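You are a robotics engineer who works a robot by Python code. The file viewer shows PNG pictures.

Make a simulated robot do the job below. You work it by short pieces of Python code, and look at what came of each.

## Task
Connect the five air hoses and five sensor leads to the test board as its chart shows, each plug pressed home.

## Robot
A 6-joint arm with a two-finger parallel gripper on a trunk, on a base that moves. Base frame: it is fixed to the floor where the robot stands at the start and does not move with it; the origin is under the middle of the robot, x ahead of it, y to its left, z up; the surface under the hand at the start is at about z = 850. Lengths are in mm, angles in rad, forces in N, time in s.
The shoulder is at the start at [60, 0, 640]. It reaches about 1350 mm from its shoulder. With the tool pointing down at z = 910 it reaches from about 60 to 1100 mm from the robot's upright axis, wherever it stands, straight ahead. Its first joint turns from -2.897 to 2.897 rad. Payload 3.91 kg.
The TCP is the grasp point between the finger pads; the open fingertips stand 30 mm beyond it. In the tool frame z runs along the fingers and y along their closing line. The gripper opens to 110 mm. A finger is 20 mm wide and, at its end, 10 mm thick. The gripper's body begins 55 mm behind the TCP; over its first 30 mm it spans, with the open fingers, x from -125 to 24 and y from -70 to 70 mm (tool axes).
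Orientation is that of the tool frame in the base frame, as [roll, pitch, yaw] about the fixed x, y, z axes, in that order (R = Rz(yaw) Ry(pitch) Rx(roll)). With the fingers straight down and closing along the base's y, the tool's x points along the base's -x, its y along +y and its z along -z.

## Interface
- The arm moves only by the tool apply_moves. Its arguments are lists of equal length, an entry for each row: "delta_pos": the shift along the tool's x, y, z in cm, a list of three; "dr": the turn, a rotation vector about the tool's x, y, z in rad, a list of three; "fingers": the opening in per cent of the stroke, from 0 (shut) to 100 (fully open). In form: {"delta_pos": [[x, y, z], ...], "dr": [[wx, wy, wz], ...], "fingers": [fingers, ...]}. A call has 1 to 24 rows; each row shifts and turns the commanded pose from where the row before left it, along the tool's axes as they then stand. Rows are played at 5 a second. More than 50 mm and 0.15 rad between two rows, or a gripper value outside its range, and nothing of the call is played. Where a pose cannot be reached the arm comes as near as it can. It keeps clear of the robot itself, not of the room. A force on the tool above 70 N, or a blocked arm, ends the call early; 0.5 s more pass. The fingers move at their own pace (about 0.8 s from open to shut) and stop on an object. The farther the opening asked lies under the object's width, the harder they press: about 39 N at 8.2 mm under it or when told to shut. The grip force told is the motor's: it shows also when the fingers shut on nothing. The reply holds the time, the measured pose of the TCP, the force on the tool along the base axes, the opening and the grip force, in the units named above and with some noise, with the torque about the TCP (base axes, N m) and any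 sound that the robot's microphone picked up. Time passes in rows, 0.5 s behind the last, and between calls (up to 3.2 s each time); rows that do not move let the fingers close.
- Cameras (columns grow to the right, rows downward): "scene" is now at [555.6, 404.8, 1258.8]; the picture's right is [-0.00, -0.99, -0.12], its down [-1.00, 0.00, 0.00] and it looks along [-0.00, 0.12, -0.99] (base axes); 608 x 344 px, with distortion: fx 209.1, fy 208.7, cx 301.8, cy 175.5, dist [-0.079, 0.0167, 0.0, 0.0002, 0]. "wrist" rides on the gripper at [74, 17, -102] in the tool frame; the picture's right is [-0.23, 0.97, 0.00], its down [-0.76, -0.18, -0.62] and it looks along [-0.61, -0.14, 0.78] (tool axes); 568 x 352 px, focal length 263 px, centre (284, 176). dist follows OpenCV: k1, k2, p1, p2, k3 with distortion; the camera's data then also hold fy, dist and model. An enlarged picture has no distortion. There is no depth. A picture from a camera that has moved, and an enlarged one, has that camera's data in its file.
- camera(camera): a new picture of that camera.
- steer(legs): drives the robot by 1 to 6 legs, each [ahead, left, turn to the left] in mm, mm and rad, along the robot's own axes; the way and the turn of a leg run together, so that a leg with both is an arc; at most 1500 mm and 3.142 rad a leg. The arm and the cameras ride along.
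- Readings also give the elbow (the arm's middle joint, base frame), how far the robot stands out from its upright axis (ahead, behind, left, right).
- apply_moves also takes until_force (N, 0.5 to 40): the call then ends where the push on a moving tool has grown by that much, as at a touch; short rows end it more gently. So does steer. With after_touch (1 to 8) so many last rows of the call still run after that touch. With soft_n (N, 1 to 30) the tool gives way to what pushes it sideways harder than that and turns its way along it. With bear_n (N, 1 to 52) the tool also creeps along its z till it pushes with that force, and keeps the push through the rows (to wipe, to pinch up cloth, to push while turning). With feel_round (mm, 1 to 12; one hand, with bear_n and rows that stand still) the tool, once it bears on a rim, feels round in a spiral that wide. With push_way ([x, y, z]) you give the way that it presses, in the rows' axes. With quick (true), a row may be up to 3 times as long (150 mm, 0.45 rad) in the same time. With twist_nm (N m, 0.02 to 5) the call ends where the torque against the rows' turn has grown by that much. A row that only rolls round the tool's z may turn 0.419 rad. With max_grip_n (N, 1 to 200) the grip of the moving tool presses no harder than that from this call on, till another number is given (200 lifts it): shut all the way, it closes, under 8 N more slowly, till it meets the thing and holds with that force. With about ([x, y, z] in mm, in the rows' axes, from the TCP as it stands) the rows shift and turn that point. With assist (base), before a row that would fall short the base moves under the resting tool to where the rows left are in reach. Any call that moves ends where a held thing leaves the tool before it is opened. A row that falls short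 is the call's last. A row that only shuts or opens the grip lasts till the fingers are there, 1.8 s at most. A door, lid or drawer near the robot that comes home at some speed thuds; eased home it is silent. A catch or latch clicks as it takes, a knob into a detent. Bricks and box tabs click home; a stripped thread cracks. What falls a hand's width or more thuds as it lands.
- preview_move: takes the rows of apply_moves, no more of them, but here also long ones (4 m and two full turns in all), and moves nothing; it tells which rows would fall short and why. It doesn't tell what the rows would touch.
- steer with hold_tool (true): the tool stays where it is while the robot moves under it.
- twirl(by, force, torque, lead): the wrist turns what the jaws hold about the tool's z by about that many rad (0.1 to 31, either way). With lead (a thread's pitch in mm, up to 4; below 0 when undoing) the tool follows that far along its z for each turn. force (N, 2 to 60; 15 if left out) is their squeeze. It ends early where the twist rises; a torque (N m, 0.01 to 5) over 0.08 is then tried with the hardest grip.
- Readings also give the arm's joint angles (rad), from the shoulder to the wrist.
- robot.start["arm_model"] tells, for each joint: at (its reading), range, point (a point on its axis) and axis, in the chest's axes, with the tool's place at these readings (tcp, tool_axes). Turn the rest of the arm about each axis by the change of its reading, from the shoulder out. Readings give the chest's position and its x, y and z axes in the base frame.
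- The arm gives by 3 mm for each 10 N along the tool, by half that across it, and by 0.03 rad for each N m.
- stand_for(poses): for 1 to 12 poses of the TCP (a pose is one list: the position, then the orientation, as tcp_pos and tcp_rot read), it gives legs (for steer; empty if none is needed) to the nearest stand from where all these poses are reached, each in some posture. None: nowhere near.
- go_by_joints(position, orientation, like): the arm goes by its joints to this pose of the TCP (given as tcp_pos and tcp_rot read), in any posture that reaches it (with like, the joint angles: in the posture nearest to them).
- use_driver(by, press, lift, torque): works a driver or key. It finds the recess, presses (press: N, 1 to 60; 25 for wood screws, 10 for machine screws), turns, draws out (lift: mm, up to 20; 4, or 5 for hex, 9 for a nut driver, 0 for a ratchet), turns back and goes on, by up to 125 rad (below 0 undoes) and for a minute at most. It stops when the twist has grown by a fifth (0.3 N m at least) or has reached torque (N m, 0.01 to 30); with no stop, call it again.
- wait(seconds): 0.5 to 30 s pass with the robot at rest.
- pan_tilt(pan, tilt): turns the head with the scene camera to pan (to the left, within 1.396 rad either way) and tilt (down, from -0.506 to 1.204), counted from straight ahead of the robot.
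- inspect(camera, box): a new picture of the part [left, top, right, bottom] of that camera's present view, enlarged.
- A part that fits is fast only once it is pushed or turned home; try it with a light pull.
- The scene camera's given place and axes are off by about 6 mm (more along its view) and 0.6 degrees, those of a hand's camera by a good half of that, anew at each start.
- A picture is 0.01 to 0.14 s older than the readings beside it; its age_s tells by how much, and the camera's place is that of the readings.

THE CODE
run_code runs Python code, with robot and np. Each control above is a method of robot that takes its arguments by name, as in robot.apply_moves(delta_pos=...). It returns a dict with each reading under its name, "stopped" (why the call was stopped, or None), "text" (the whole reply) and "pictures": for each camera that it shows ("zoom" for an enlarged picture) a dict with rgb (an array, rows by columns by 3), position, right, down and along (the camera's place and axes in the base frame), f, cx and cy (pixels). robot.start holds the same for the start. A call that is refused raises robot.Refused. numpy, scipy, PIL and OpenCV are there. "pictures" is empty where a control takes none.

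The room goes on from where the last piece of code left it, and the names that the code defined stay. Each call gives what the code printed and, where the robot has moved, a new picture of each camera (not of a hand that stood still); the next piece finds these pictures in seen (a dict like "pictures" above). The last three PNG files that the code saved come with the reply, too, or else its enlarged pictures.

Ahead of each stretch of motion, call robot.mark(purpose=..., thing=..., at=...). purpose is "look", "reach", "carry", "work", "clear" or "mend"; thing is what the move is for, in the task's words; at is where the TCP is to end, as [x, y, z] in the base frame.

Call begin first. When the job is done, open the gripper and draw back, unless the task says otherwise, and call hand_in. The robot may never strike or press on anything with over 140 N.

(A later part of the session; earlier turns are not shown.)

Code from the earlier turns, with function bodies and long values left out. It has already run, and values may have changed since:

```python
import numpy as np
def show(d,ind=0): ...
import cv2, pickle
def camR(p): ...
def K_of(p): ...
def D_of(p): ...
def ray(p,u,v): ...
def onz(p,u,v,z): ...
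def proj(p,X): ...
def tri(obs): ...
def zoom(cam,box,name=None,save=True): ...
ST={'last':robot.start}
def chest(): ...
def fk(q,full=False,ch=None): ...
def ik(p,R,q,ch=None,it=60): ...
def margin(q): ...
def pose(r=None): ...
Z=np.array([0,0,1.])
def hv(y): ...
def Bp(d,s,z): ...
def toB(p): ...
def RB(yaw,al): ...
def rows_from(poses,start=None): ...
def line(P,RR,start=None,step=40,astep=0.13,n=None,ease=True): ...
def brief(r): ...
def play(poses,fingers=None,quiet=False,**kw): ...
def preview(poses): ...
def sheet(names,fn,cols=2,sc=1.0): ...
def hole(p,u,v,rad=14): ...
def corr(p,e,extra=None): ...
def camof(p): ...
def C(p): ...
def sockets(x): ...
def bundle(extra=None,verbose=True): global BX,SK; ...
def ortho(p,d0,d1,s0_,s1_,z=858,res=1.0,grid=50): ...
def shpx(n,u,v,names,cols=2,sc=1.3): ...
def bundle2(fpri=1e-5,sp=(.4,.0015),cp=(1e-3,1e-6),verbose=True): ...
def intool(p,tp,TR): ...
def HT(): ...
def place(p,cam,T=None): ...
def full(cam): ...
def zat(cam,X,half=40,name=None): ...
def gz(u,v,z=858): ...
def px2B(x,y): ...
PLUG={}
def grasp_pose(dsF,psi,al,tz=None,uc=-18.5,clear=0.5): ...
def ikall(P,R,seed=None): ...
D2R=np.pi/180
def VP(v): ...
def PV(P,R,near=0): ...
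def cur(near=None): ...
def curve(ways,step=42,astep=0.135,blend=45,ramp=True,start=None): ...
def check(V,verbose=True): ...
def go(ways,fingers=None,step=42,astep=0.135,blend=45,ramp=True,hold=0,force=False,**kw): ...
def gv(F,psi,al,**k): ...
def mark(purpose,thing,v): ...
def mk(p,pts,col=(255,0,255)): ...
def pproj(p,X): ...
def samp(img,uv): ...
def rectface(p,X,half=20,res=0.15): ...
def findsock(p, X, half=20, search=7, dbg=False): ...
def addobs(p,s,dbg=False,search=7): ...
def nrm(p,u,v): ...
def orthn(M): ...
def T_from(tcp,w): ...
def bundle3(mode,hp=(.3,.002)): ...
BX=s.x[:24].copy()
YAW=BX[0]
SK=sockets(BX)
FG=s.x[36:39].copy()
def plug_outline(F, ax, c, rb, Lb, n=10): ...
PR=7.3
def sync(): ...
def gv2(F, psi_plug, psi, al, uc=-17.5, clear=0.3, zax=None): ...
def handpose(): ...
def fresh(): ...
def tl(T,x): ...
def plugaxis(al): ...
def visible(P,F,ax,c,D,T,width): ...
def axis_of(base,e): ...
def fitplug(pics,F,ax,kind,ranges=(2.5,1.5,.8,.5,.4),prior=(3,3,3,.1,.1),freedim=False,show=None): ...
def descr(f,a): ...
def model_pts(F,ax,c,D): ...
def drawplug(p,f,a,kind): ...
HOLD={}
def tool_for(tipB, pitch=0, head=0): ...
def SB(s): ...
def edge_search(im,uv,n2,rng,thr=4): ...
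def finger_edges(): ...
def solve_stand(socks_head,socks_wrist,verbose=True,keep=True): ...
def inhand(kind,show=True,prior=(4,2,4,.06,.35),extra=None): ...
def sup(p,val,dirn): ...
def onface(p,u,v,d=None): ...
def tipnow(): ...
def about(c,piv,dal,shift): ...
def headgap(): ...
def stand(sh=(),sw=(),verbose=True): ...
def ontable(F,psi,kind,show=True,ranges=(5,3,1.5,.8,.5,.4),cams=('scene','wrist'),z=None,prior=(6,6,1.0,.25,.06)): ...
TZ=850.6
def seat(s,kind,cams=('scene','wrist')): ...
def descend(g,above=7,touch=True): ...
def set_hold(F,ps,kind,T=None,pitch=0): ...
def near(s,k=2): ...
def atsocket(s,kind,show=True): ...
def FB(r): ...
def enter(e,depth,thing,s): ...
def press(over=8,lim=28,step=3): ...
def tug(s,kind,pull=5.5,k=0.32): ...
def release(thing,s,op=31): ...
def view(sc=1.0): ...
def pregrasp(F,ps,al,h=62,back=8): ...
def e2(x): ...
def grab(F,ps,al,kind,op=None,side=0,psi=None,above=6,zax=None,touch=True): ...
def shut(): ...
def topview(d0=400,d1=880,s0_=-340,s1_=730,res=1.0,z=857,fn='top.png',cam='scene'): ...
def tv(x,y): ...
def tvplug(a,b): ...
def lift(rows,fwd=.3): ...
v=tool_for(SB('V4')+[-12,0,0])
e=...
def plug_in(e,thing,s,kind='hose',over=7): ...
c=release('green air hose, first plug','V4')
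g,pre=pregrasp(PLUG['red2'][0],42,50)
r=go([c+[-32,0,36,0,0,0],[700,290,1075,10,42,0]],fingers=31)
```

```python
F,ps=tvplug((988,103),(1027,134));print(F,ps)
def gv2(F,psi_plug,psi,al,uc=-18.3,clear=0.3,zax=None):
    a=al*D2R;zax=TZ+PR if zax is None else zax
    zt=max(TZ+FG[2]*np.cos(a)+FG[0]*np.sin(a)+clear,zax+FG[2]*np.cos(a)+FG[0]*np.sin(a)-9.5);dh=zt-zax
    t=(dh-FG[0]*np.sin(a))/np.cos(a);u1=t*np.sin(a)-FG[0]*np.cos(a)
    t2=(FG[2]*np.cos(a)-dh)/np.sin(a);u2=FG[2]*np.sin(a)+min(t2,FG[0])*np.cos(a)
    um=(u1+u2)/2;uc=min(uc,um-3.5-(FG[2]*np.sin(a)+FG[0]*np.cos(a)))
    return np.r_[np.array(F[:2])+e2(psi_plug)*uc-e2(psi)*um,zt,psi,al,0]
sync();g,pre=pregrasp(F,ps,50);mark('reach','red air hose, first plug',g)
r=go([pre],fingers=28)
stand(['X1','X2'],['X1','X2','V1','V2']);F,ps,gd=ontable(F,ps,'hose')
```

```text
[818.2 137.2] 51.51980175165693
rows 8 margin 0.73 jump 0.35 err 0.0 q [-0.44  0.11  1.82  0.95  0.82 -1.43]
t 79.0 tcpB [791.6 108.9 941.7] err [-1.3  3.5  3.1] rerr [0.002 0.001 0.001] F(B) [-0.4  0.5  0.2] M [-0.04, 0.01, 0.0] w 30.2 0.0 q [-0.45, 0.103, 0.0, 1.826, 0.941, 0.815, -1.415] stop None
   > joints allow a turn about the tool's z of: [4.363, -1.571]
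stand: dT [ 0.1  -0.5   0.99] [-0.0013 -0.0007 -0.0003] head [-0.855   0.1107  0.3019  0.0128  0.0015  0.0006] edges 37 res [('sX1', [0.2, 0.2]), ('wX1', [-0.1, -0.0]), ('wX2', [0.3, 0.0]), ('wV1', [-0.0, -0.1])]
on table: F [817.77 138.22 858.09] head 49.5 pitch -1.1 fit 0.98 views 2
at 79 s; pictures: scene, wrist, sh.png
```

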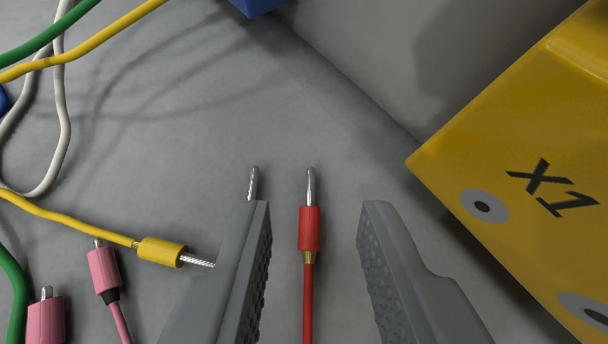

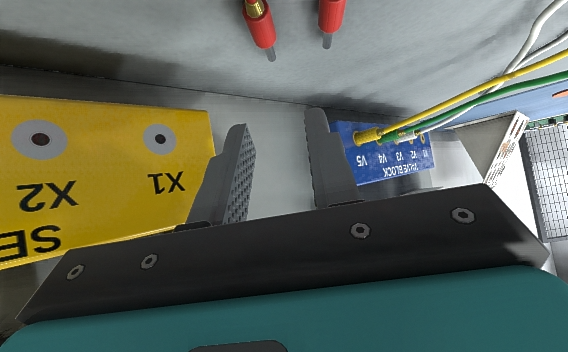

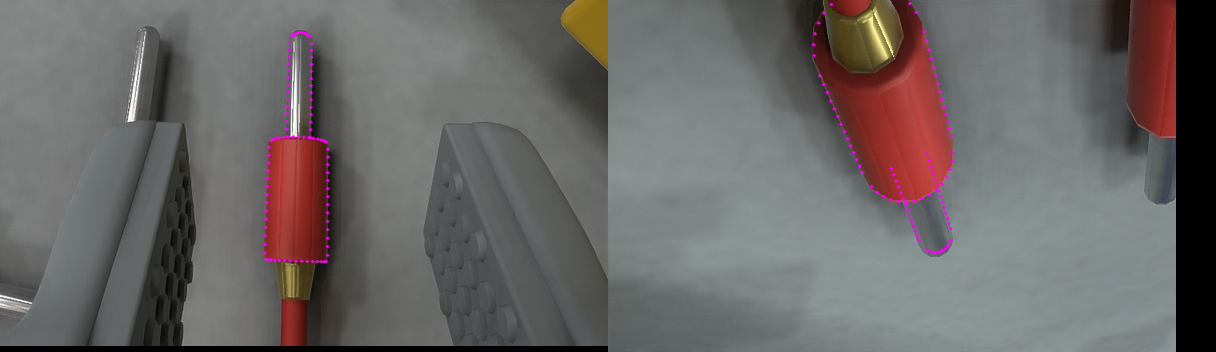

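```python
g,v=grab(F,ps,50,'hose')
assert v[2]<g[2]+2.2
_=shut();assert HOLD['fit']>.7
sync();c=cur();v=tool_for(SB('V2')+[-12,0,0]);mark('carry','red air hose, first plug to V2',v+[42,0,0,0,0,0])
def carry(ways,step=17,astep=.07,blend=60,first=(3,9,17,26),fwd=.3):
    c=cur();d=e2(c[3]);V0=[c+np.r_[d*k*fwd,k,0,0,0] for k in first]
    V=curve(ways,step,astep,blend,True,start=V0[-1] if V0 else c);V=np.array(V0+list(V))
    if not check(V): raise RuntimeError('path check failed')
    r=play([VP(x) for x in V]);ST['psi']=V[-1][3];return r
r=carry([[795,165,950,48,50,0],[770,310,975,30,50,0],[768,480,968,3,v[4],0],v])
if not r['stopped']: e=atsocket('V2','hose')
```

```text
rows 4 margin 0.67 jump 0.03 err 0.0 q [-0.46  0.14  1.89  1.03  0.72 -1.51]
t 81.7 tcpB [796.1 113.2 877.4] err [-0.6 -0.2  4.3] rerr [-0.001 -0.005  0.003] F(B) [0.3 0.6 0.1] M [0.01, 0.04, -0.03] w 30.2 0.0 q [-0.463, 0.141, 0.0, 1.906, 1.047, 0.719, -1.529] stop stopped in row 5: the force on the tool changed by as much as was asked; the commanded pose now lies on the row's line, as far along as the tool got
   > joints allow a turn about the tool's z of: [4.538, -1.396]
   > stopped in row 5: the force on the tool changed by as much as was asked; the commanded pose now lies on the row's line, as far along as the tool got
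down at [796.  114.4 877.4  49.6  50.2   0.1] aim [796.6 113.5 876.6  49.5  50.    0. ]
t 82.2 tcpB [796.4 112.9 877.2] err [ 0.4 -0.4 -0.2] rerr [0.    0.002 0.   ] F(B) [ 0.4 -1.3  1.3] M [0.0, -0.04, 0.0] w 13.4 38.7 q [-0.461, 0.141, 0.0, 1.904, 1.045, 0.719, -1.529] stop None
   > mean force: [-0.12, 0.11, 0.94]
   > joints allow a turn about the tool's z of: [4.538, -1.396]
held: F [817.01 138.51 858.75] head 49.3 pitch 0.5 fit 0.92 tool [-6.39  0.09 36.14] slant 49.7 side -0.1 tip [836.57 161.26 859.02]
rows 31 margin 0.67 jump 0.19 err 0.0001 q [-1.15  0.34  1.53 -0.85  0.73  1.21]
t 86.1 tcpB [775.3 286.9 969. ] err [ 0.6 -1.  -1. ] rerr [-0.001  0.001  0.002] F(B) [-0.5 -1.3 -0.5] M [0.01, 0.02, 0.0] w 13.4 39.4 q [-0.805, 0.079, 0.0, 1.805, 0.368, 0.421, -0.464] stop None
   > joints allow a turn about the tool's z of: [3.491, -2.443]
t 90.2 tcpB [797.7 489.2 927.5] err [ 0.5  2.  -2.1] rerr [ 0.004 -0.    -0.001] F(B) [ 1.2 -0.3 -0.2] M [0.0, -0.03, 0.01] w 13.4 39.3 q [-1.152, 0.335, 0.0, 1.539, -0.852, 0.735, 1.215] stop None
   > joints allow a turn about the tool's z of: [1.745, -4.189]
stand: dT [ 1.44 -1.03 -0.56] [-0.0002 -0.0001  0.    ] head [-2.9117 -1.1277  0.4806  0.0013  0.0009 -0.0003] edges 30 res [('sV2', [-0.1, -0.2]), ('sV1', [0.1, 0.1]), ('wV1', [-0.0, -0.0])]
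held: F [829.94 487.95 910.18] head 0.7 pitch 0.4 fit 1.0 tool [-6.33  0.32 36.14] slant 49.4 side 0.5 tip [859.94 488.3  910.38]
to go [11.   -0.92  0.72] head gap [  48.4 1010. ]
at 90 s; pictures: scene, wrist, sh.png
```

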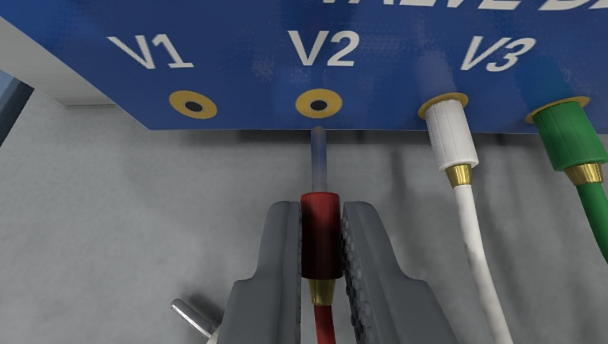

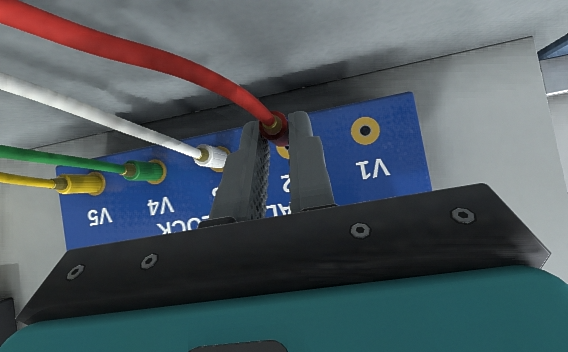

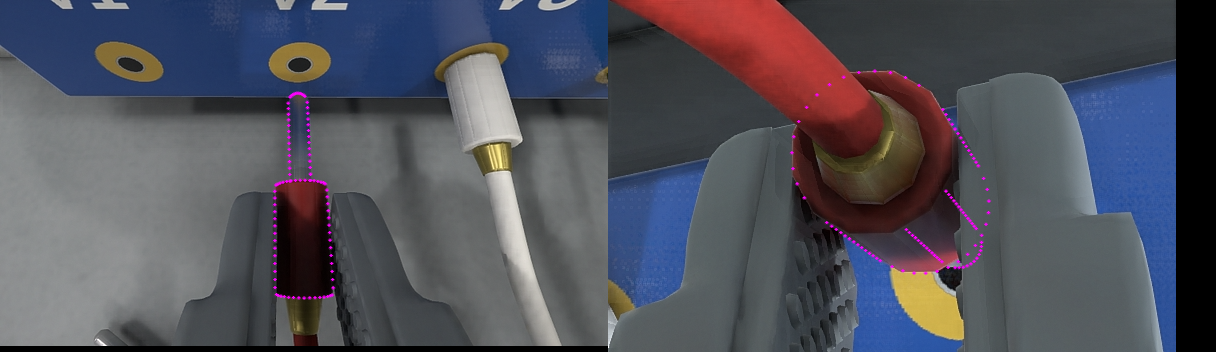

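```python
res_=plug_in(e,'red air hose, first plug','V2')
if res_ and res_[0]<1.0:
    c=release('red air hose, first plug','V2')
    g,pre=pregrasp(PLUG['blue1'][0],112,50);mark('reach','blue air hose, first plug',g)
    r=go([c+[-32,0,40,0,0,0],[690,570,1000,50,50,0],pre],fingers=31)
    stand();F,ps,gd=ontable(PLUG['blue1'][0],112,'hose')
else: view()
```

```text
t 92.2 tcpB [817.9 488.3 929.2] err [-1.4  1.6 -0.2] rerr [-0.007 -0.002 -0.001] F(B) [-2.4  2.3  0. ] M [0.08, -0.01, 0.2] w 13.4 39.1 q [-1.133, 0.36, 0.0, 1.503, -0.831, 0.724, 1.18] stop None
   > joints allow a turn about the tool's z of: [1.745, -4.189]
t 94.3 tcpB [838.5 488.4 929.8] err [-7.8  1.7  0.4] rerr [-0.001  0.007  0.001] F(B) [-24.4  -3.   -0.7] M [-0.17, 0.26, -0.02] w 13.4 39.0 q [-1.115, 0.393, 0.0, 1.452, -0.798, 0.735, 1.138] stop None
   > joints allow a turn about the tool's z of: [1.745, -4.014]
   > heard: snap
t 95.1 tcpB [839.2 488.2 929.1] err [ 2.5  1.9 -0.2] rerr [-0.008 -0.007 -0.001] F(B) [3.6 5.9 4.4] M [0.16, -0.13, 0.26] w 13.4 38.8 q [-1.119, 0.384, 0.0, 1.47, -0.822, 0.714, 1.159] stop None
   > mean force: [-1.45, 6.17, 3.92]
   > joints allow a turn about the tool's z of: [1.745, -4.189]
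pull [1.3 6.2 3.9]
held: F [870.89 487.25 911.16] head 0.9 pitch 0.9 fit 0.95 tool [-6.37  0.26 36.09] slant 49.3 side 0.4 tip [900.89 487.75 911.63]
gap to face 0.05
rows 17 margin 0.89 jump 0.29 err 0.0001 q [-1.15  0.3   1.57  0.93  1.12 -1.6 ]
t 100.2 tcpB [563.1 621.7 939.3] err [-1.1  0.8  0.7] rerr [0.004 0.002 0.002] F(B) [-0.1  0.   0.4] M [-0.02, 0.02, 0.03] w 34.4 0.1 q [-1.157, 0.293, 0.0, 1.58, 0.93, 1.114, -1.599] stop None
   > joints allow a turn about the tool's z of: [4.538, -1.396]
stand: dT [0. 0. 0.] [0. 0. 0.] head [ 0.1953  1.1436  0.0222 -0.0027  0.0008 -0.0004] edges 34 res []
on table: F [547.91 651.41 858.61] head 112.3 pitch -2.3 fit 0.96 views 2
at 100 s; pictures: scene, wrist, sh.png
```

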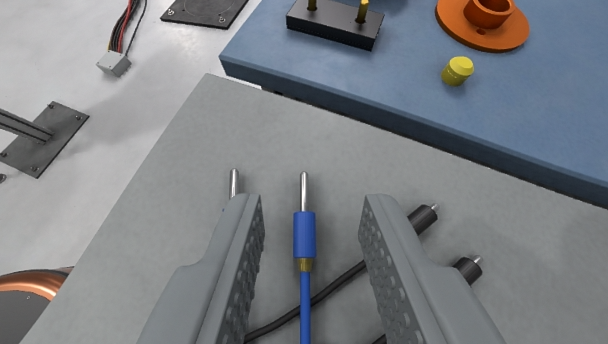

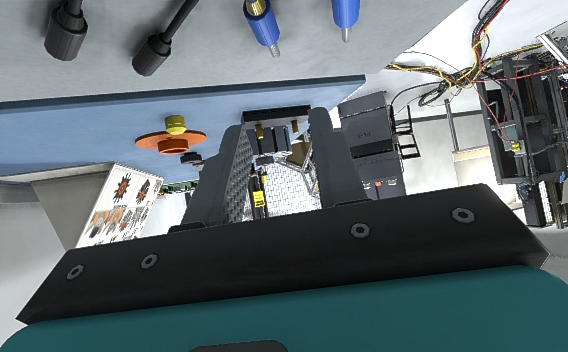

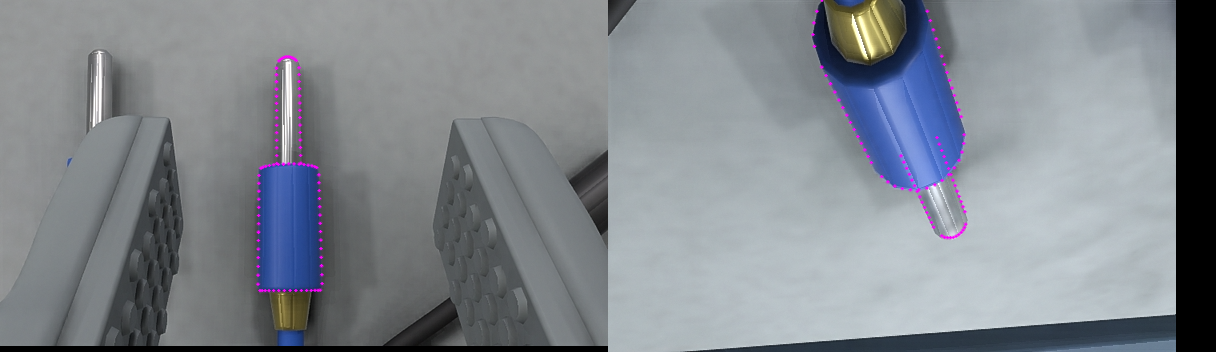

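```python
def carry(ways,step=17,astep=.07,blend=60,first=(3,9,17,26),fwd=.3,maxrows=24):
    c=cur();d=e2(c[3]);V0=[c+np.r_[d*k*fwd,k,0,0,0] for k in first]
    for k in np.arange(1,1.75,.05):
        V=curve(ways,step*k,min(.135,astep*k),blend,True,start=V0[-1] if V0 else c)
        if len(V)+len(V0)<=maxrows: break
    else: V=curve(ways,step*1.2,astep*1.2,blend,True,start=V0[-1] if V0 else c)
    V=np.array(V0+list(V))
    if not check(V): raise RuntimeError('path check failed')
    r=play([VP(x) for x in V]);ST['psi']=V[-1][3];return r
def take(F,ps,al,kind,**k):
    g,v=grab(F,ps,al,kind,**k)
    assert v[2]<g[2]+2.2,'fingers stopped high'
    _=shut();assert HOLD['fit']>.6,'poor fit';sync()
take(F,ps,50,'hose',op=26)
v=tool_for(SB('V1')+[-12,0,0]);mark('carry','blue air hose, first plug to V1',v+[42,0,0,0,0,0])
r=carry([[615,635,942,92,50,0],[705,610,955,48,50,0],[765,552,945,8,v[4],0],v])
if not r['stopped']: e=atsocket('V1','hose')
```

```text
rows 4 margin 0.9 jump 0.03 err 0.0001 q [-1.16  0.32  1.65  0.97  1.07 -1.69]
t 102.8 tcpB [561.5 619.7 877. ] err [ 1.3 -1.6  3.9] rerr [-0.003  0.003 -0.   ] F(B) [-0.3 -0.3 -0.2] M [-0.01, -0.02, 0.02] w 28.4 0.0 q [-1.155, 0.321, 0.0, 1.658, 0.976, 1.061, -1.7] stop stopped in row 4: the force on the tool changed by as much as was asked; the commanded pose now lies on the row's line, as far along as the tool got
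   > joints allow a turn about the tool's z of: [4.712, -1.222]
   > stopped in row 4: the force on the tool changed by as much as was asked; the commanded pose now lies on the row's line, as far along as the tool got
down at [561.4 620.3 877.8 112.3  49.9   0.1] aim [560.3 621.3 876.6 112.3  50.    0. ]
t 103.4 tcpB [560.9 619.4 876.8] err [-0.6 -0.3 -0.2] rerr [ 0.002 -0.002  0.003] F(B) [0.9 1.1 0.7] M [0.02, 0.03, -0.03] w 13.4 38.9 q [-1.155, 0.319, 0.0, 1.66, 0.976, 1.061, -1.7] stop None
   > mean force: [0.14, 0.16, 0.0]
   > joints allow a turn about the tool's z of: [4.712, -1.222]
held: F [546.94 651.64 858.3 ] head 112.3 pitch -1.9 fit 0.98 tool [-7.41  0.14 37.61] slant 51.8 side -0.0 tip [535.57 679.39 857.32]
rows 24 margin 0.92 jump 0.27 err 0.0001 q [-1.21  0.4   1.46 -0.9   0.77  1.28]
t 105.6 tcpB [597.  631.8 928.9] err [-197.8   88.4    0.4] rerr [-1.332  0.026 -1.077] F(B) [ 0.2 -0.2 -0.1] M [0.02, -0.02, -0.01] w 0.1 26.7 q [-1.157, 0.297, 0.0, 1.593, 0.934, 0.925, -1.456] stop stopped in row 9: the held thing left the tool; the commanded pose is now the measured one
   > joints allow a turn about the tool's z of: [4.363, -1.571]
   > stopped in row 9: the held thing left the tool; the commanded pose is now the measured one
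at 106 s; pictures: scene, wrist, sh.png
```

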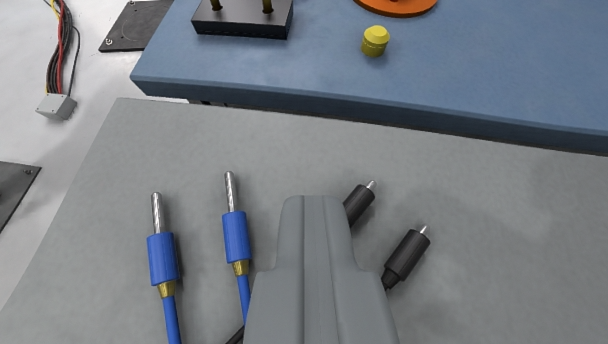

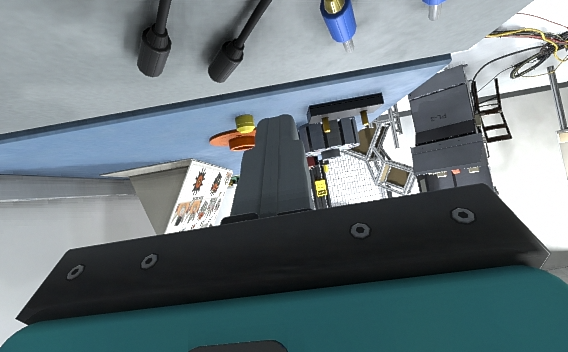

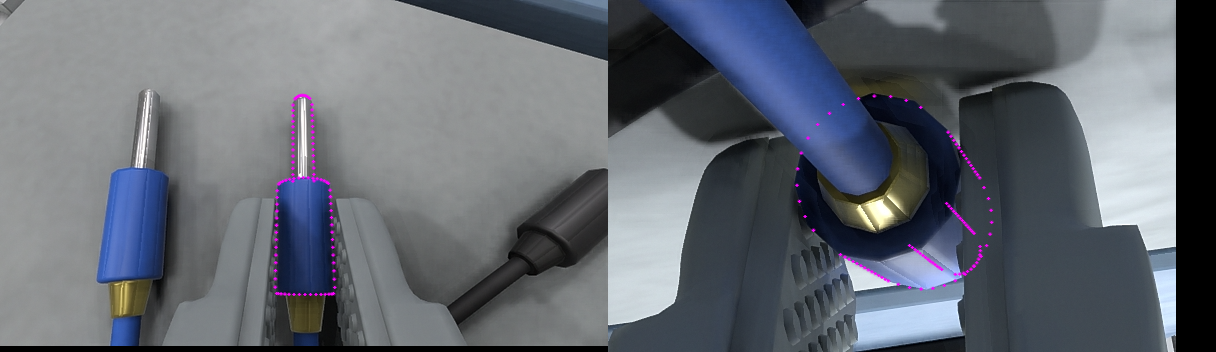

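```python
ST['psi']=95;stand(verbose=False);F,ps,gd=ontable((547,652),112,'hose',show=False)
sync();g,pre=pregrasp(F,ps,50,h=42,back=4);mark('mend','blue air hose, first plug',g)
r=go([pre],fingers=26,step=20)
stand(verbose=False);F,ps,gd=ontable(F,ps,'hose',show=False)
T=HT();sheet(ST['ims']+[zat('scene',Bp(575,590,858),40)['rgb'],zat('wrist',Bp(575,610,858),40)['rgb']],'sh.png',2)
```

```text
on table: F [546.19 656.48 859.42] head 110.4 pitch -7.9 fit 0.6 views 2
rows 4 margin 0.94 jump 0.06 err 0.0 q [-1.16  0.3   1.62  0.95  1.07 -1.61]
t 106.8 tcpB [559.8 620.2 917.7] err [ 0.9 -2.  -0.9] rerr [ 0.003 -0.001  0.   ] F(B) [ 0.5 -0.   0.1] M [-0.01, -0.01, -0.01] w 29.0 0.0 q [-1.161, 0.29, 0.0, 1.625, 0.951, 1.065, -1.618] stop None
   > joints allow a turn about the tool's z of: [4.538, -1.396]
on table: F [546.1  657.39 858.58] head 111.8 pitch -2.2 fit 0.93 views 2
at 107 s; pictures: scene, wrist, sh.png
```

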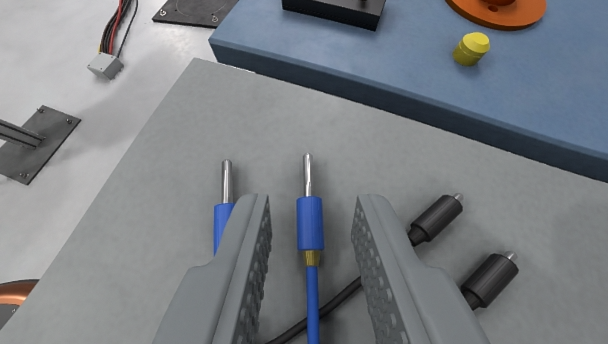

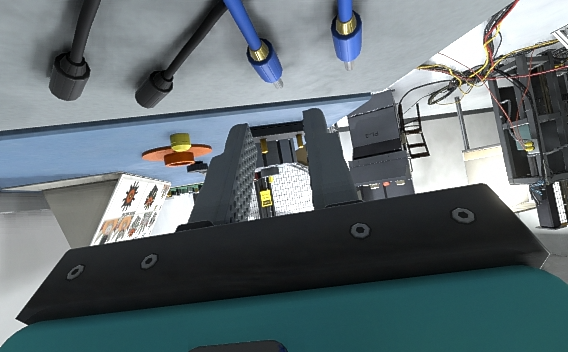

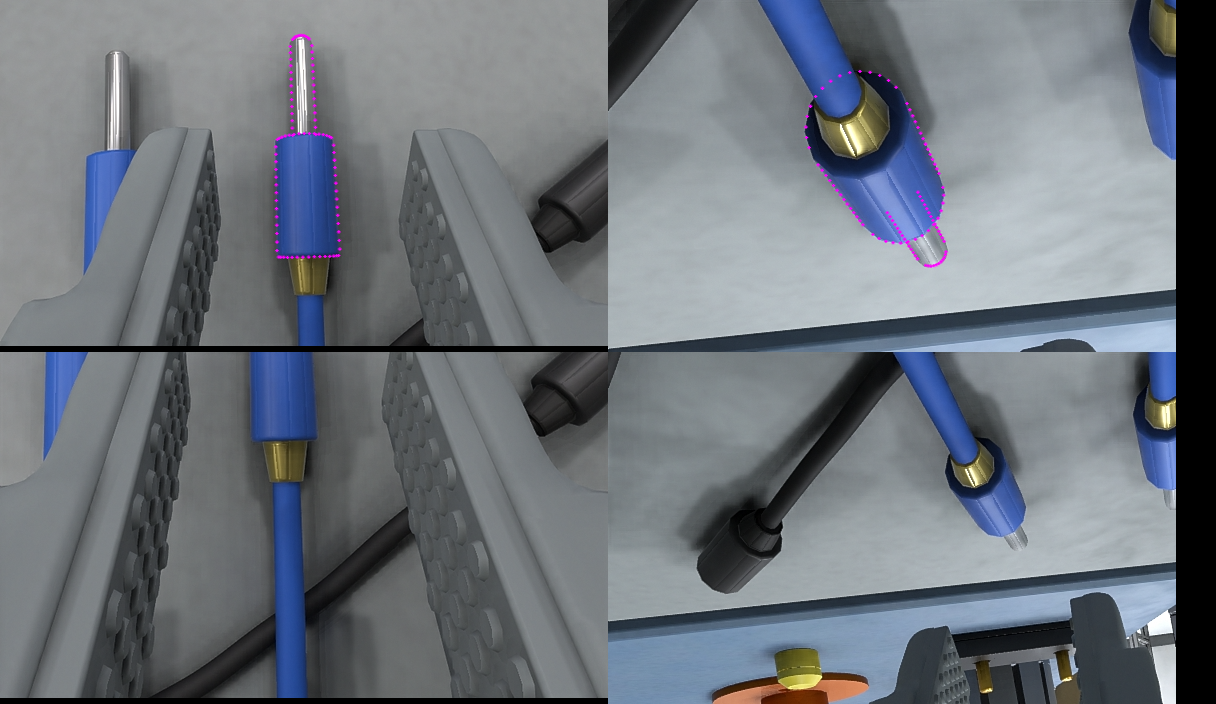

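```python
take(F,ps,50,'hose');i0=inhand('hose',show=False)
mark('carry','blue air hose, first plug to V1',[838,543.5,931])
c=cur();d=e2(c[3]);r=play([VP(c+np.r_[d*k*.2,k,0,0,0]) for k in (3,8,13,18,23,28,33,38)],until_force=3)
stand(verbose=False);i1=inhand('hose',show=False);sheet(i0+i1,'sh.png',2)
```

```text
rows 3 margin 0.92 jump 0.03 err 0.0001 q [-1.16  0.32  1.64  0.97  1.05 -1.68]
t 109.4 tcpB [557.7 626.9 877.4] err [-0.5 -0.2  4.3] rerr [-0.002 -0.004 -0.001] F(B) [-0.6  0.1  2.5] M [0.02, 0.01, 0.01] w 28.9 0.0 q [-1.166, 0.323, 0.0, 1.658, 0.983, 1.047, -1.693] stop stopped in row 5: the force on the tool changed by as much as was asked; the commanded pose now lies on the row's line, as far along as the tool got
   > joints allow a turn about the tool's z of: [4.712, -1.222]
   > stopped in row 5: the force on the tool changed by as much as was asked; the commanded pose now lies on the row's line, as far along as the tool got
down at [557.2 628.3 876.2 111.8  50.2   0.1] aim [558.2 627.1 876.6 111.8  50.    0. ]
t 110.3 tcpB [558.  626.7 877.5] err [ 0.3 -0.3  0.1] rerr [-0.     0.008  0.   ] F(B) [0.7 0.4 3.6] M [0.09, -0.05, -0.03] w 13.4 39.2 q [-1.168, 0.323, 0.0, 1.656, 0.974, 1.047, -1.688] stop None
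   > mean force: [0.05, 0.82, 2.15]
   > joints allow a turn about the tool's z of: [4.712, -1.222]
held: F [546.38 656.64 857.23] head 111.0 pitch -2.2 fit 0.95 tool [-5.46 -0.19 35.36] slant 52.1 side -0.9 tip [535.64 684.62 856.1 ]
held: F [546.37 656.61 857.24] head 111.1 pitch -2.2 fit 0.98 tool [-5.46 -0.17 35.35] slant 52.1 side -0.9 tip [535.6  684.59 856.09]
t 112.4 tcpB [556.  632.5 915.7] err [ 1.2 -2.8  1.9] rerr [0.    0.004 0.003] F(B) [ 0.4  0.1 -0.4] M [-0.03, -0.03, 0.0] w 13.4 39.0 q [-1.173, 0.309, 0.0, 1.602, 0.942, 1.082, -1.618] stop None
   > joints allow a turn about the tool's z of: [4.538, -1.396]
held: F [543.77 661.83 896.92] head 111.6 pitch -1.9 fit 0.95 tool [-5.51  0.   35.27] slant 51.7 side -0.3 tip [532.71 689.7  895.9 ]
at 112 s; pictures: scene, wrist, sh.png
```

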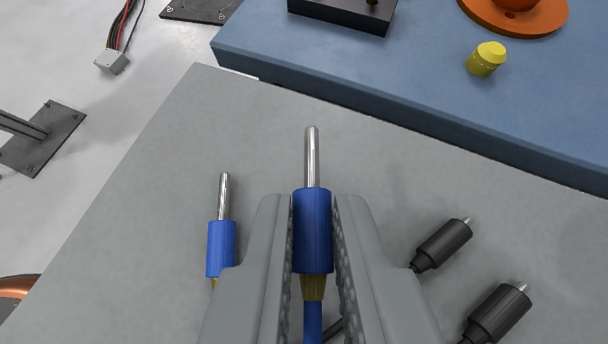

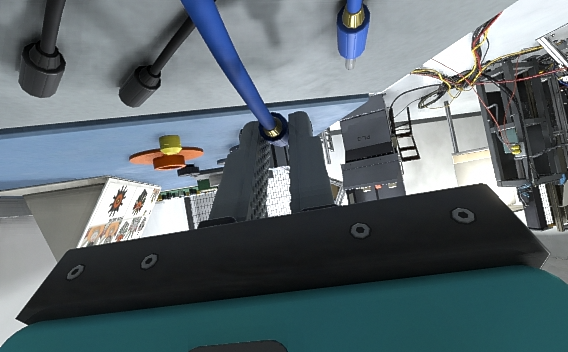

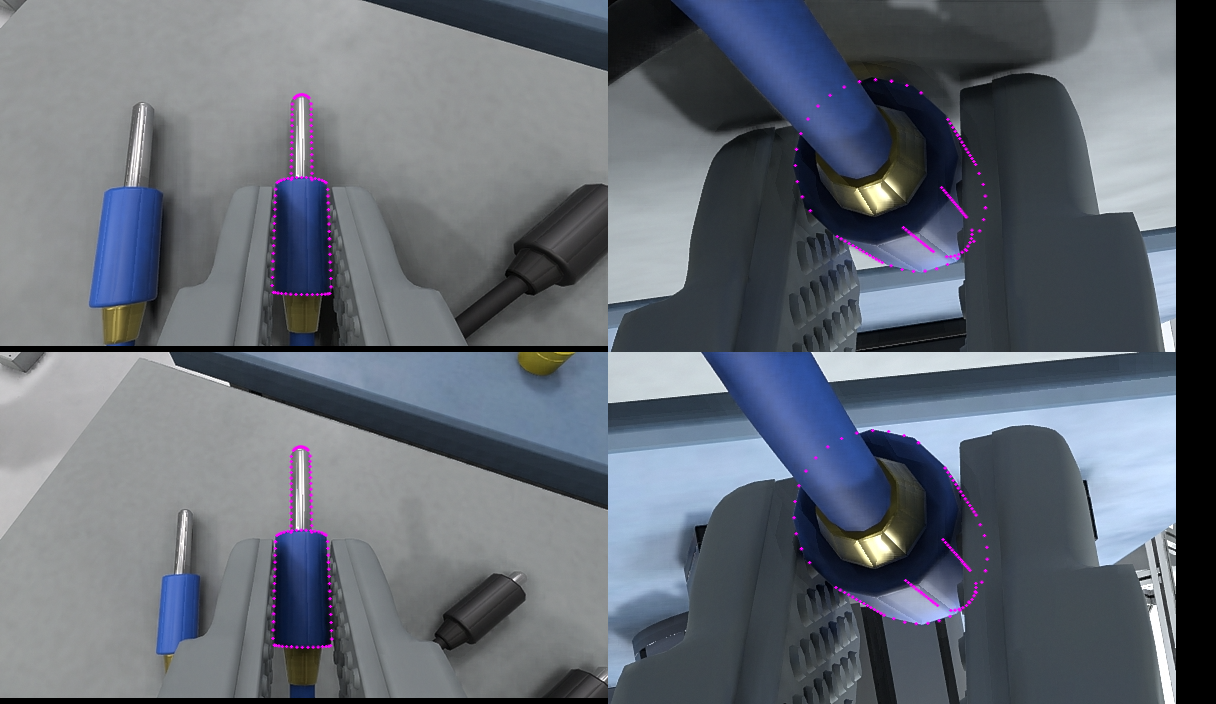

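```python
sync();v=tool_for(SB('V1')+[-12,0,0])
r=go([[615,635,945,92,51,0],[705,610,955,48,51,0],[765,552,945,8,v[4],0],v],step=19,astep=.085,blend=60)
if not r['stopped']: e=atsocket('V1','hose')
```

```text
rows 25 margin 0.95 jump 0.22 err 0.0001 q [-1.2   0.4   1.45 -0.89  0.77  1.27]
t 115.6 tcpB [694.4 606.7 953.1] err [-0.3 -2.6  0.7] rerr [ 0.002 -0.007  0.001] F(B) [-0.7 -0.5 -0.6] M [0.05, 0.01, 0.01] w 13.4 38.8 q [-1.185, 0.264, 0.0, 1.606, 0.314, 0.393, -0.389] stop None
   > joints allow a turn about the tool's z of: [3.316, -2.618]
t 118.5 tcpB [798.  542.5 929.4] err [ 0.2 -0.9  0.7] rerr [-0.004  0.003  0.003] F(B) [0.5 0.6 0. ] M [0.03, 0.0, 0.02] w 13.4 39.0 q [-1.204, 0.394, 0.0, 1.461, -0.894, 0.77, 1.274] stop None
   > joints allow a turn about the tool's z of: [1.745, -4.189]
stand: dT [0.01 0.01 0.01] [ 0. -0.  0.] head [-2.7043 -1.0985  0.3583  0.0017 -0.0026  0.0003] edges 30 res [('sV1', [-0.0, -0.0])]
held: F [829.24 543.31 911.95] head 1.2 pitch -0.2 fit 0.93 tool [-5.4   0.48 35.2 ] slant 51.8 side 1.0 tip [859.23 543.92 911.85]
to go [11.71 -0.38 -0.74] head gap [  51.1 1011.6]
at 118 s; pictures: scene, wrist, sh.png
```

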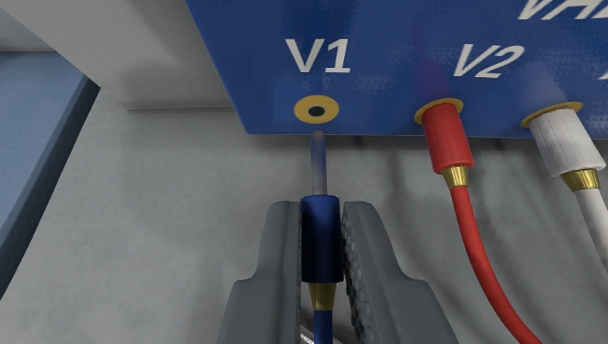

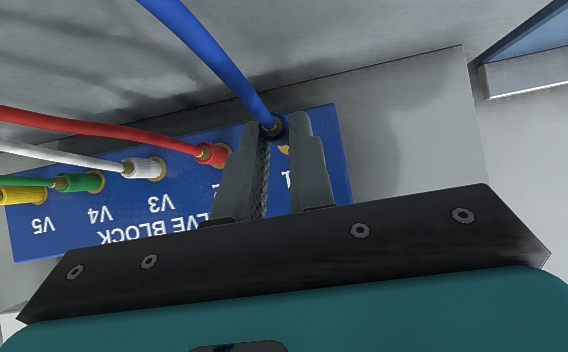

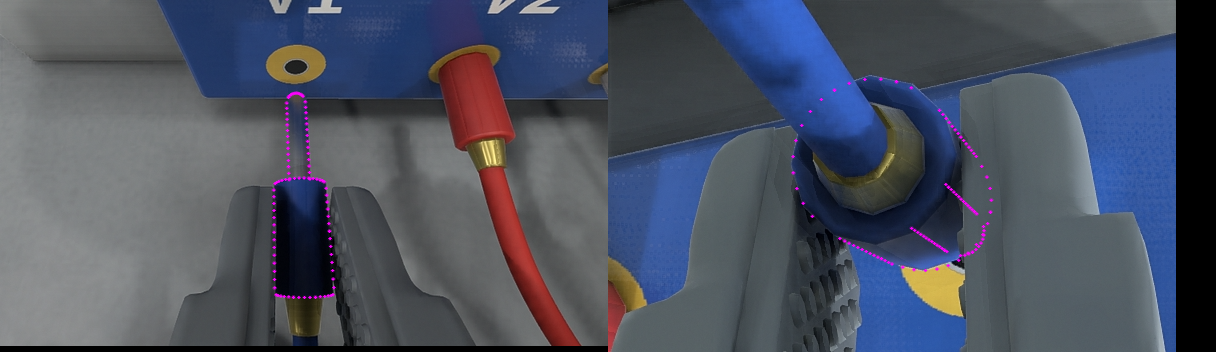

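```python
def seatoff(s,kind,cams=('scene','wrist')):
    pics=[]
    for c in cams:
        f=full(c);uv=proj(f,SK[s]-hv(YAW)*14)[0];H,W=f['rgb'].shape[:2]
        if (SK[s]-f['position'])@f['along']>20 and 15<uv[0]<W-15 and 15<uv[1]<H-15: pics.append(zat(c,SK[s]-hv(YAW)*14,24))
    if not pics: return None,0,[]
    f,a,d,gd=fitplug(pics,SK[s],hv(YAW),kind,ranges=(2.5,1.5,.8,.5,.4),prior=(3,3,3,.015,.015));o=toB(f)-SB(s);print(s,'seat offset',o.round(2),'fit',round(gd,2),'views',len(pics))
    return o,gd,[drawplug(p,f,a,kind) for p in pics]
ims=[]
for s in ['V2','V3']: ims+=seatoff(s,'hose')[2]
pw=zat('wrist',SK['V1'],16);print(findsock(pw,SK['V1'],dbg=True))
th=np.linspace(0,2*np.pi,40);ring=lambda s,r:[SK[s]+r*(np.cos(t)*Z+np.sin(t)*hv(YAW+np.pi/2)) for t in th]
def dots(p,pts):
    im=p['rgb'].copy()
    for q in pproj(p,np.array(pts)): cv2.circle(im,(int(round(q[0]*8)),int(round(q[1]*8))),8,(255,0,255),-1,cv2.LINE_AA,3)
    return im
ps_=zat('scene',SK['V1'],14);print(findsock(ps_,SK['V1'],dbg=True))
sheet(ims+[dots(pw,ring('V1',10.15)+ring('V1',3.75)),dots(ps_,ring('V1',10.15))],'sh.png',2)
```

```text
V2 seat offset [-0.44 -0.12  0.33] fit 0.93 views 2
V3 seat offset [-1.67  0.09  0.34] fit 0.97 views 2
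25 {'hole': (array([-0.59, -7.01]), np.float64(3.46), np.float64(0.32)), 'ring': (array([ 2.04, -6.67]), np.float64(11.0), np.float64(0.19))}
(array([298.27162114, 229.36762399]), array([0.5865303 , 7.01389622]), np.float64(0.32222222222222224))
109 {'hole': (array([0.12, 0.59]), np.float64(3.77), np.float64(1.0)), 'ring': (array([0.01, 0.04]), np.float64(10.17), np.float64(1.0))}
(array([300.85334219, 177.85275742]), array([-0.00542666, -0.04218273]), np.float64(1.0))
at 118 s; pictures: sh.png
```

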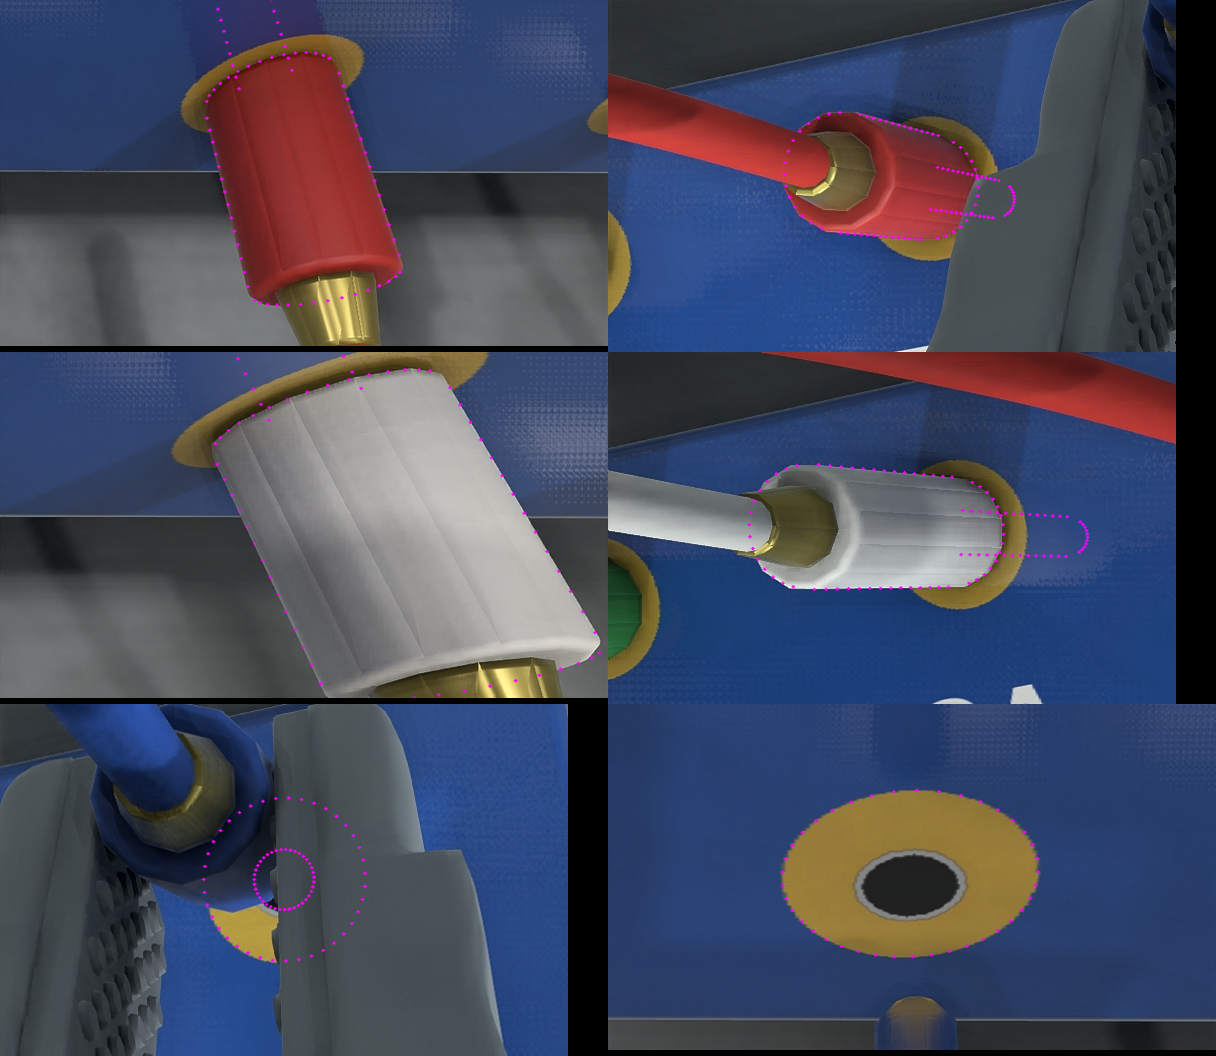

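```python
e=e+[0,0,.3]
def tug(s,kind,pull=4.5,k=0.32):
    f=toB(ST['last']['ft_force']);c=cur();b=(max(0,-f[0])+pull)*k
    sh=np.array([-b,np.clip(f[1]*.15,-1,1),np.clip(f[2]*.15,-1,1),0,0,0])
    r=play([VP(c+sh*t) for t in (.55,1,1,1)]);print('pull',FB(r).round(1))
    nb=[t for t in near(s) if t!=s];stand(nb,nb,verbose=False);inhand(kind,show=False);gap=BX[1]-toB(tl(HT(),HOLD['F']))[0];print('gap to face',round(gap,2));return gap,toB(r['ft_force'])
res_=plug_in(e,'blue air hose, first plug','V1')
ims=[zat('scene',SK[s]-hv(YAW)*6,14)['rgb'] for s in ['V1','V2','V3','V4']];sheet(ims,'sh.png',2)
for s in ['V2','V3','V4']: seatoff(s,'hose')
```

```text
t 120.3 tcpB [817.9 542.9 929. ] err [-2.1  0.6 -0.1] rerr [-0.011 -0.001 -0.002] F(B) [-2.7  5.   1.9] M [0.14, 0.01, 0.26] w 13.4 38.9 q [-1.183, 0.417, 0.0, 1.428, -0.876, 0.75, 1.237] stop None
   > joints allow a turn about the tool's z of: [1.745, -4.189]
t 122.5 tcpB [838.9 542.4 929.2] err [-8.1  0.1  0.1] rerr [-0.006  0.009  0.   ] F(B) [-24.7   2.6  -2.2] M [-0.02, 0.29, 0.13] w 13.4 38.9 q [-1.166, 0.447, 0.0, 1.377, -0.84, 0.757, 1.194] stop None
   > joints allow a turn about the tool's z of: [1.745, -4.189]
   > heard: snap
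t 123.4 tcpB [838.7 542.3 928.7] err [ 1.1 -0.3 -0.1] rerr [-0.011 -0.001 -0.001] F(B) [-0.9  6.1  1.6] M [0.09, -0.02, 0.2] w 13.4 39.1 q [-1.171, 0.442, 0.0, 1.388, -0.86, 0.75, 1.211] stop None
   > mean force: [-4.82, 5.2, 1.77]
   > joints allow a turn about the tool's z of: [1.745, -4.189]
pull [-2.2  6.7  1.8]
held: F [869.81 543.09 910.98] head 1.2 pitch 0.2 fit 0.95 tool [-5.44  0.38 35.12] slant 51.4 side 0.5 tip [899.81 543.71 911.11]
gap to face 1.13
V2 seat offset [-0.99  1.73  1.98] fit 0.69 views 2
V3 seat offset [-2.09  5.32  0.57] fit 0.84 views 1
V4 seat offset [ 2.38 -1.71 -0.76] fit 0.85 views 1
at 123 s; pictures: scene, wrist, sh.png
```

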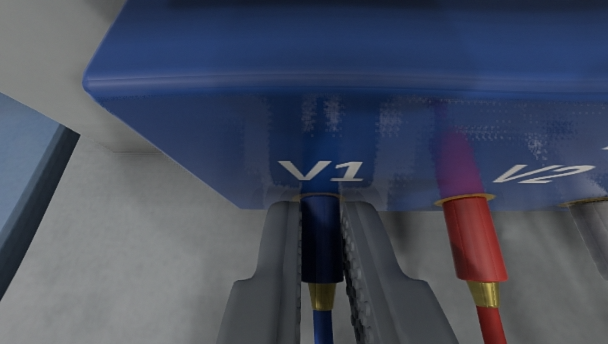

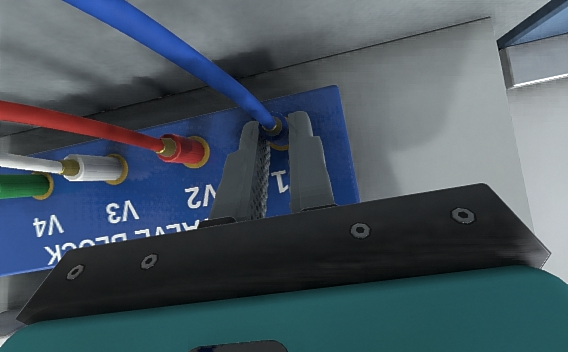

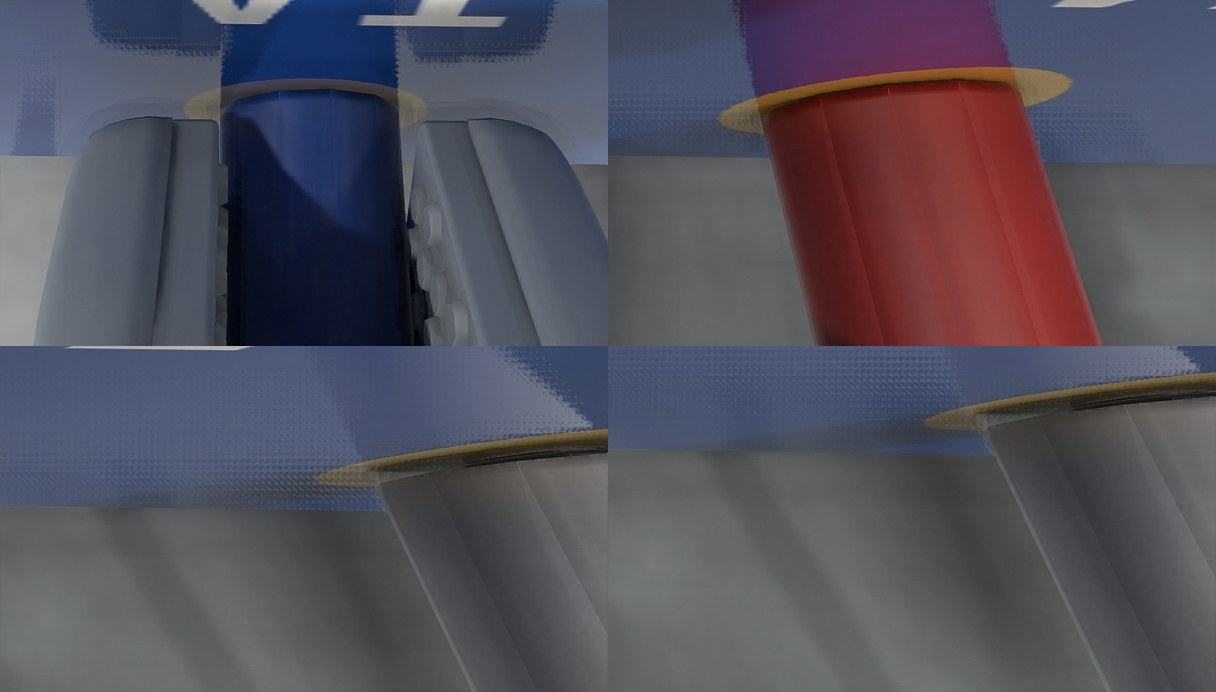

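```python
c=cur();r=play([VP(c+[-1.6,.6,0,0,0,0])]*3);print(FB(r))
z1=zat('scene',SK['V1']-hv(YAW)*6,14)['rgb']
assert toB(r['ft_force'])[0]>1.5
c=release('blue air hose, first plug','V1')
tgt=np.array([836.5,SB('V3')[1],929,0,50,0]);mark('mend','white air hose, first plug in V3',tgt)
r=go([c+[-22,0,38,0,0,0],tgt+[-22,10,40,0,0,0],tgt+[-14,0,22,0,0,0]],fingers=31,step=34,blend=25)
stand(verbose=False);ims=[]
for s in ['V2','V3','V4']: ims+=seatoff(s,'hose')[2][:1]
sheet([z1]+ims,'sh.png',2)
```

```text
t 124.1 tcpB [838.3 543.6 928.4] err [ 2.3  0.3 -0.4] rerr [-0.008 -0.006 -0.001] F(B) [6.5 4.  1.8] M [0.21, -0.16, 0.15] w 13.4 38.7 q [-1.171, 0.442, 0.0, 1.389, -0.873, 0.749, 1.222] stop None
   > mean force: [3.88, 6.58, 2.48]
   > joints allow a turn about the tool's z of: [1.745, -4.189]
[6.27953012 4.34951738 2.48      ]
rows 7 margin 1.02 jump 0.04 err 0.0 q [-1.07  0.3   1.55 -0.8   0.69  1.11]
t 126.8 tcpB [823.3 431.7 950.6] err [ 0.8  0.5 -0.4] rerr [ 0.003 -0.     0.006] F(B) [ 0.  -0.7 -0.7] M [0.02, 0.01, 0.0] w 34.6 0.0 q [-1.077, 0.302, 0.0, 1.546, -0.801, 0.698, 1.124] stop None
   > joints allow a turn about the tool's z of: [1.745, -4.014]
V2 seat offset [-0.95 -0.11  2.46] fit 0.68 views 2
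V3 seat offset [-0.09  0.06 -1.27] fit 0.66 views 2
V4 seat offset [-0.82  2.31  1.12] fit 0.76 views 2
at 127 s; pictures: scene, wrist, sh.png
```

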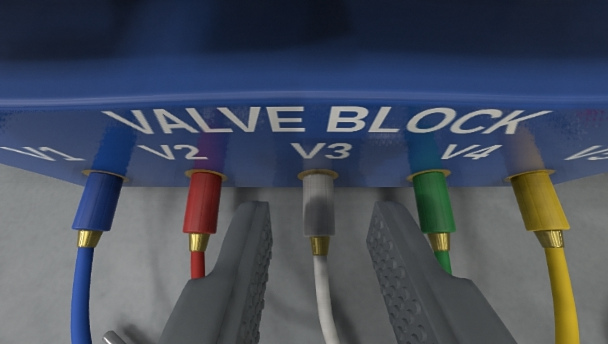

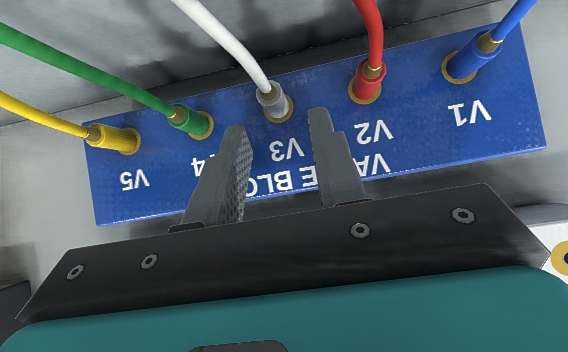

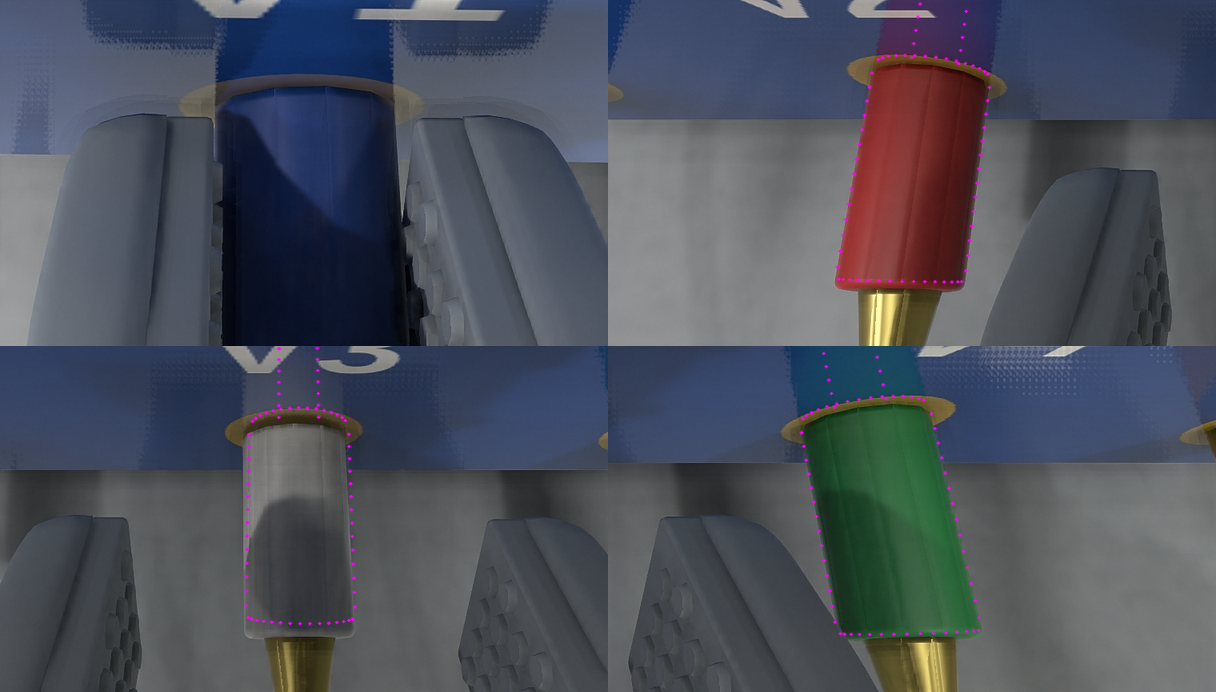

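```python
sync();r=go([tgt],step=12,quiet=True)
r=play([ST['cmd']],[0]);c=cur()
r=play([VP(c+[k,0,0,0,0,0]) for k in (2,4,6,7.5)],until_force=22)
z1=zat('scene',SK['V3']-hv(YAW)*6,14)['rgb']
f=toB(r['ft_force']);c=cur();r=play([VP(c+np.r_[(f[0]-3)*.32,np.clip(f[1:]*.15,-1,1),0,0,0]*t) for t in (.55,1,1,1)])
z2=zat('scene',SK['V3']-hv(YAW)*6,14)['rgb'];sheet([z1,z2],'sh.png',2)
```

```text
rows 4 margin 1.02 jump 0.01 err 0.0 q [-1.06  0.33  1.55 -0.82  0.67  1.14]
t 128.9 tcpB [836.3 431.5 929.4] err [-0.2  0.2  0.4] rerr [-0.013 -0.001 -0.009] F(B) [-0.5  6.1  1.6] M [0.15, 0.01, 0.31] w 13.1 38.5 q [-1.061, 0.323, 0.0, 1.559, -0.817, 0.653, 1.127] stop None
   > mean force: [-1.81, 3.91, 0.93]
   > joints allow a turn about the tool's z of: [1.745, -4.014]
t 130.0 tcpB [837.5 431.3 929.3] err [-6.5  0.1  0.3] rerr [-0.008  0.013 -0.009] F(B) [-20.6   4.1  -3.7] M [-0.07, 0.45, 0.23] w 13.1 39.2 q [-1.058, 0.33, 0.0, 1.543, -0.787, 0.667, 1.1] stop None
   > joints allow a turn about the tool's z of: [1.745, -4.014]
t 130.8 tcpB [837.5 430.7 928.7] err [ 1.1 -1.2  0.3] rerr [-0.007  0.001 -0.005] F(B) [-3.7  4.7  0.5] M [0.09, 0.1, 0.26] w 13.1 39.0 q [-1.061, 0.326, 0.0, 1.553, -0.813, 0.658, 1.127] stop None
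   > mean force: [-6.02, 3.76, 0.54]
   > joints allow a turn about the tool's z of: [1.745, -4.014]
at 131 s; pictures: scene, wrist, sh.png
```

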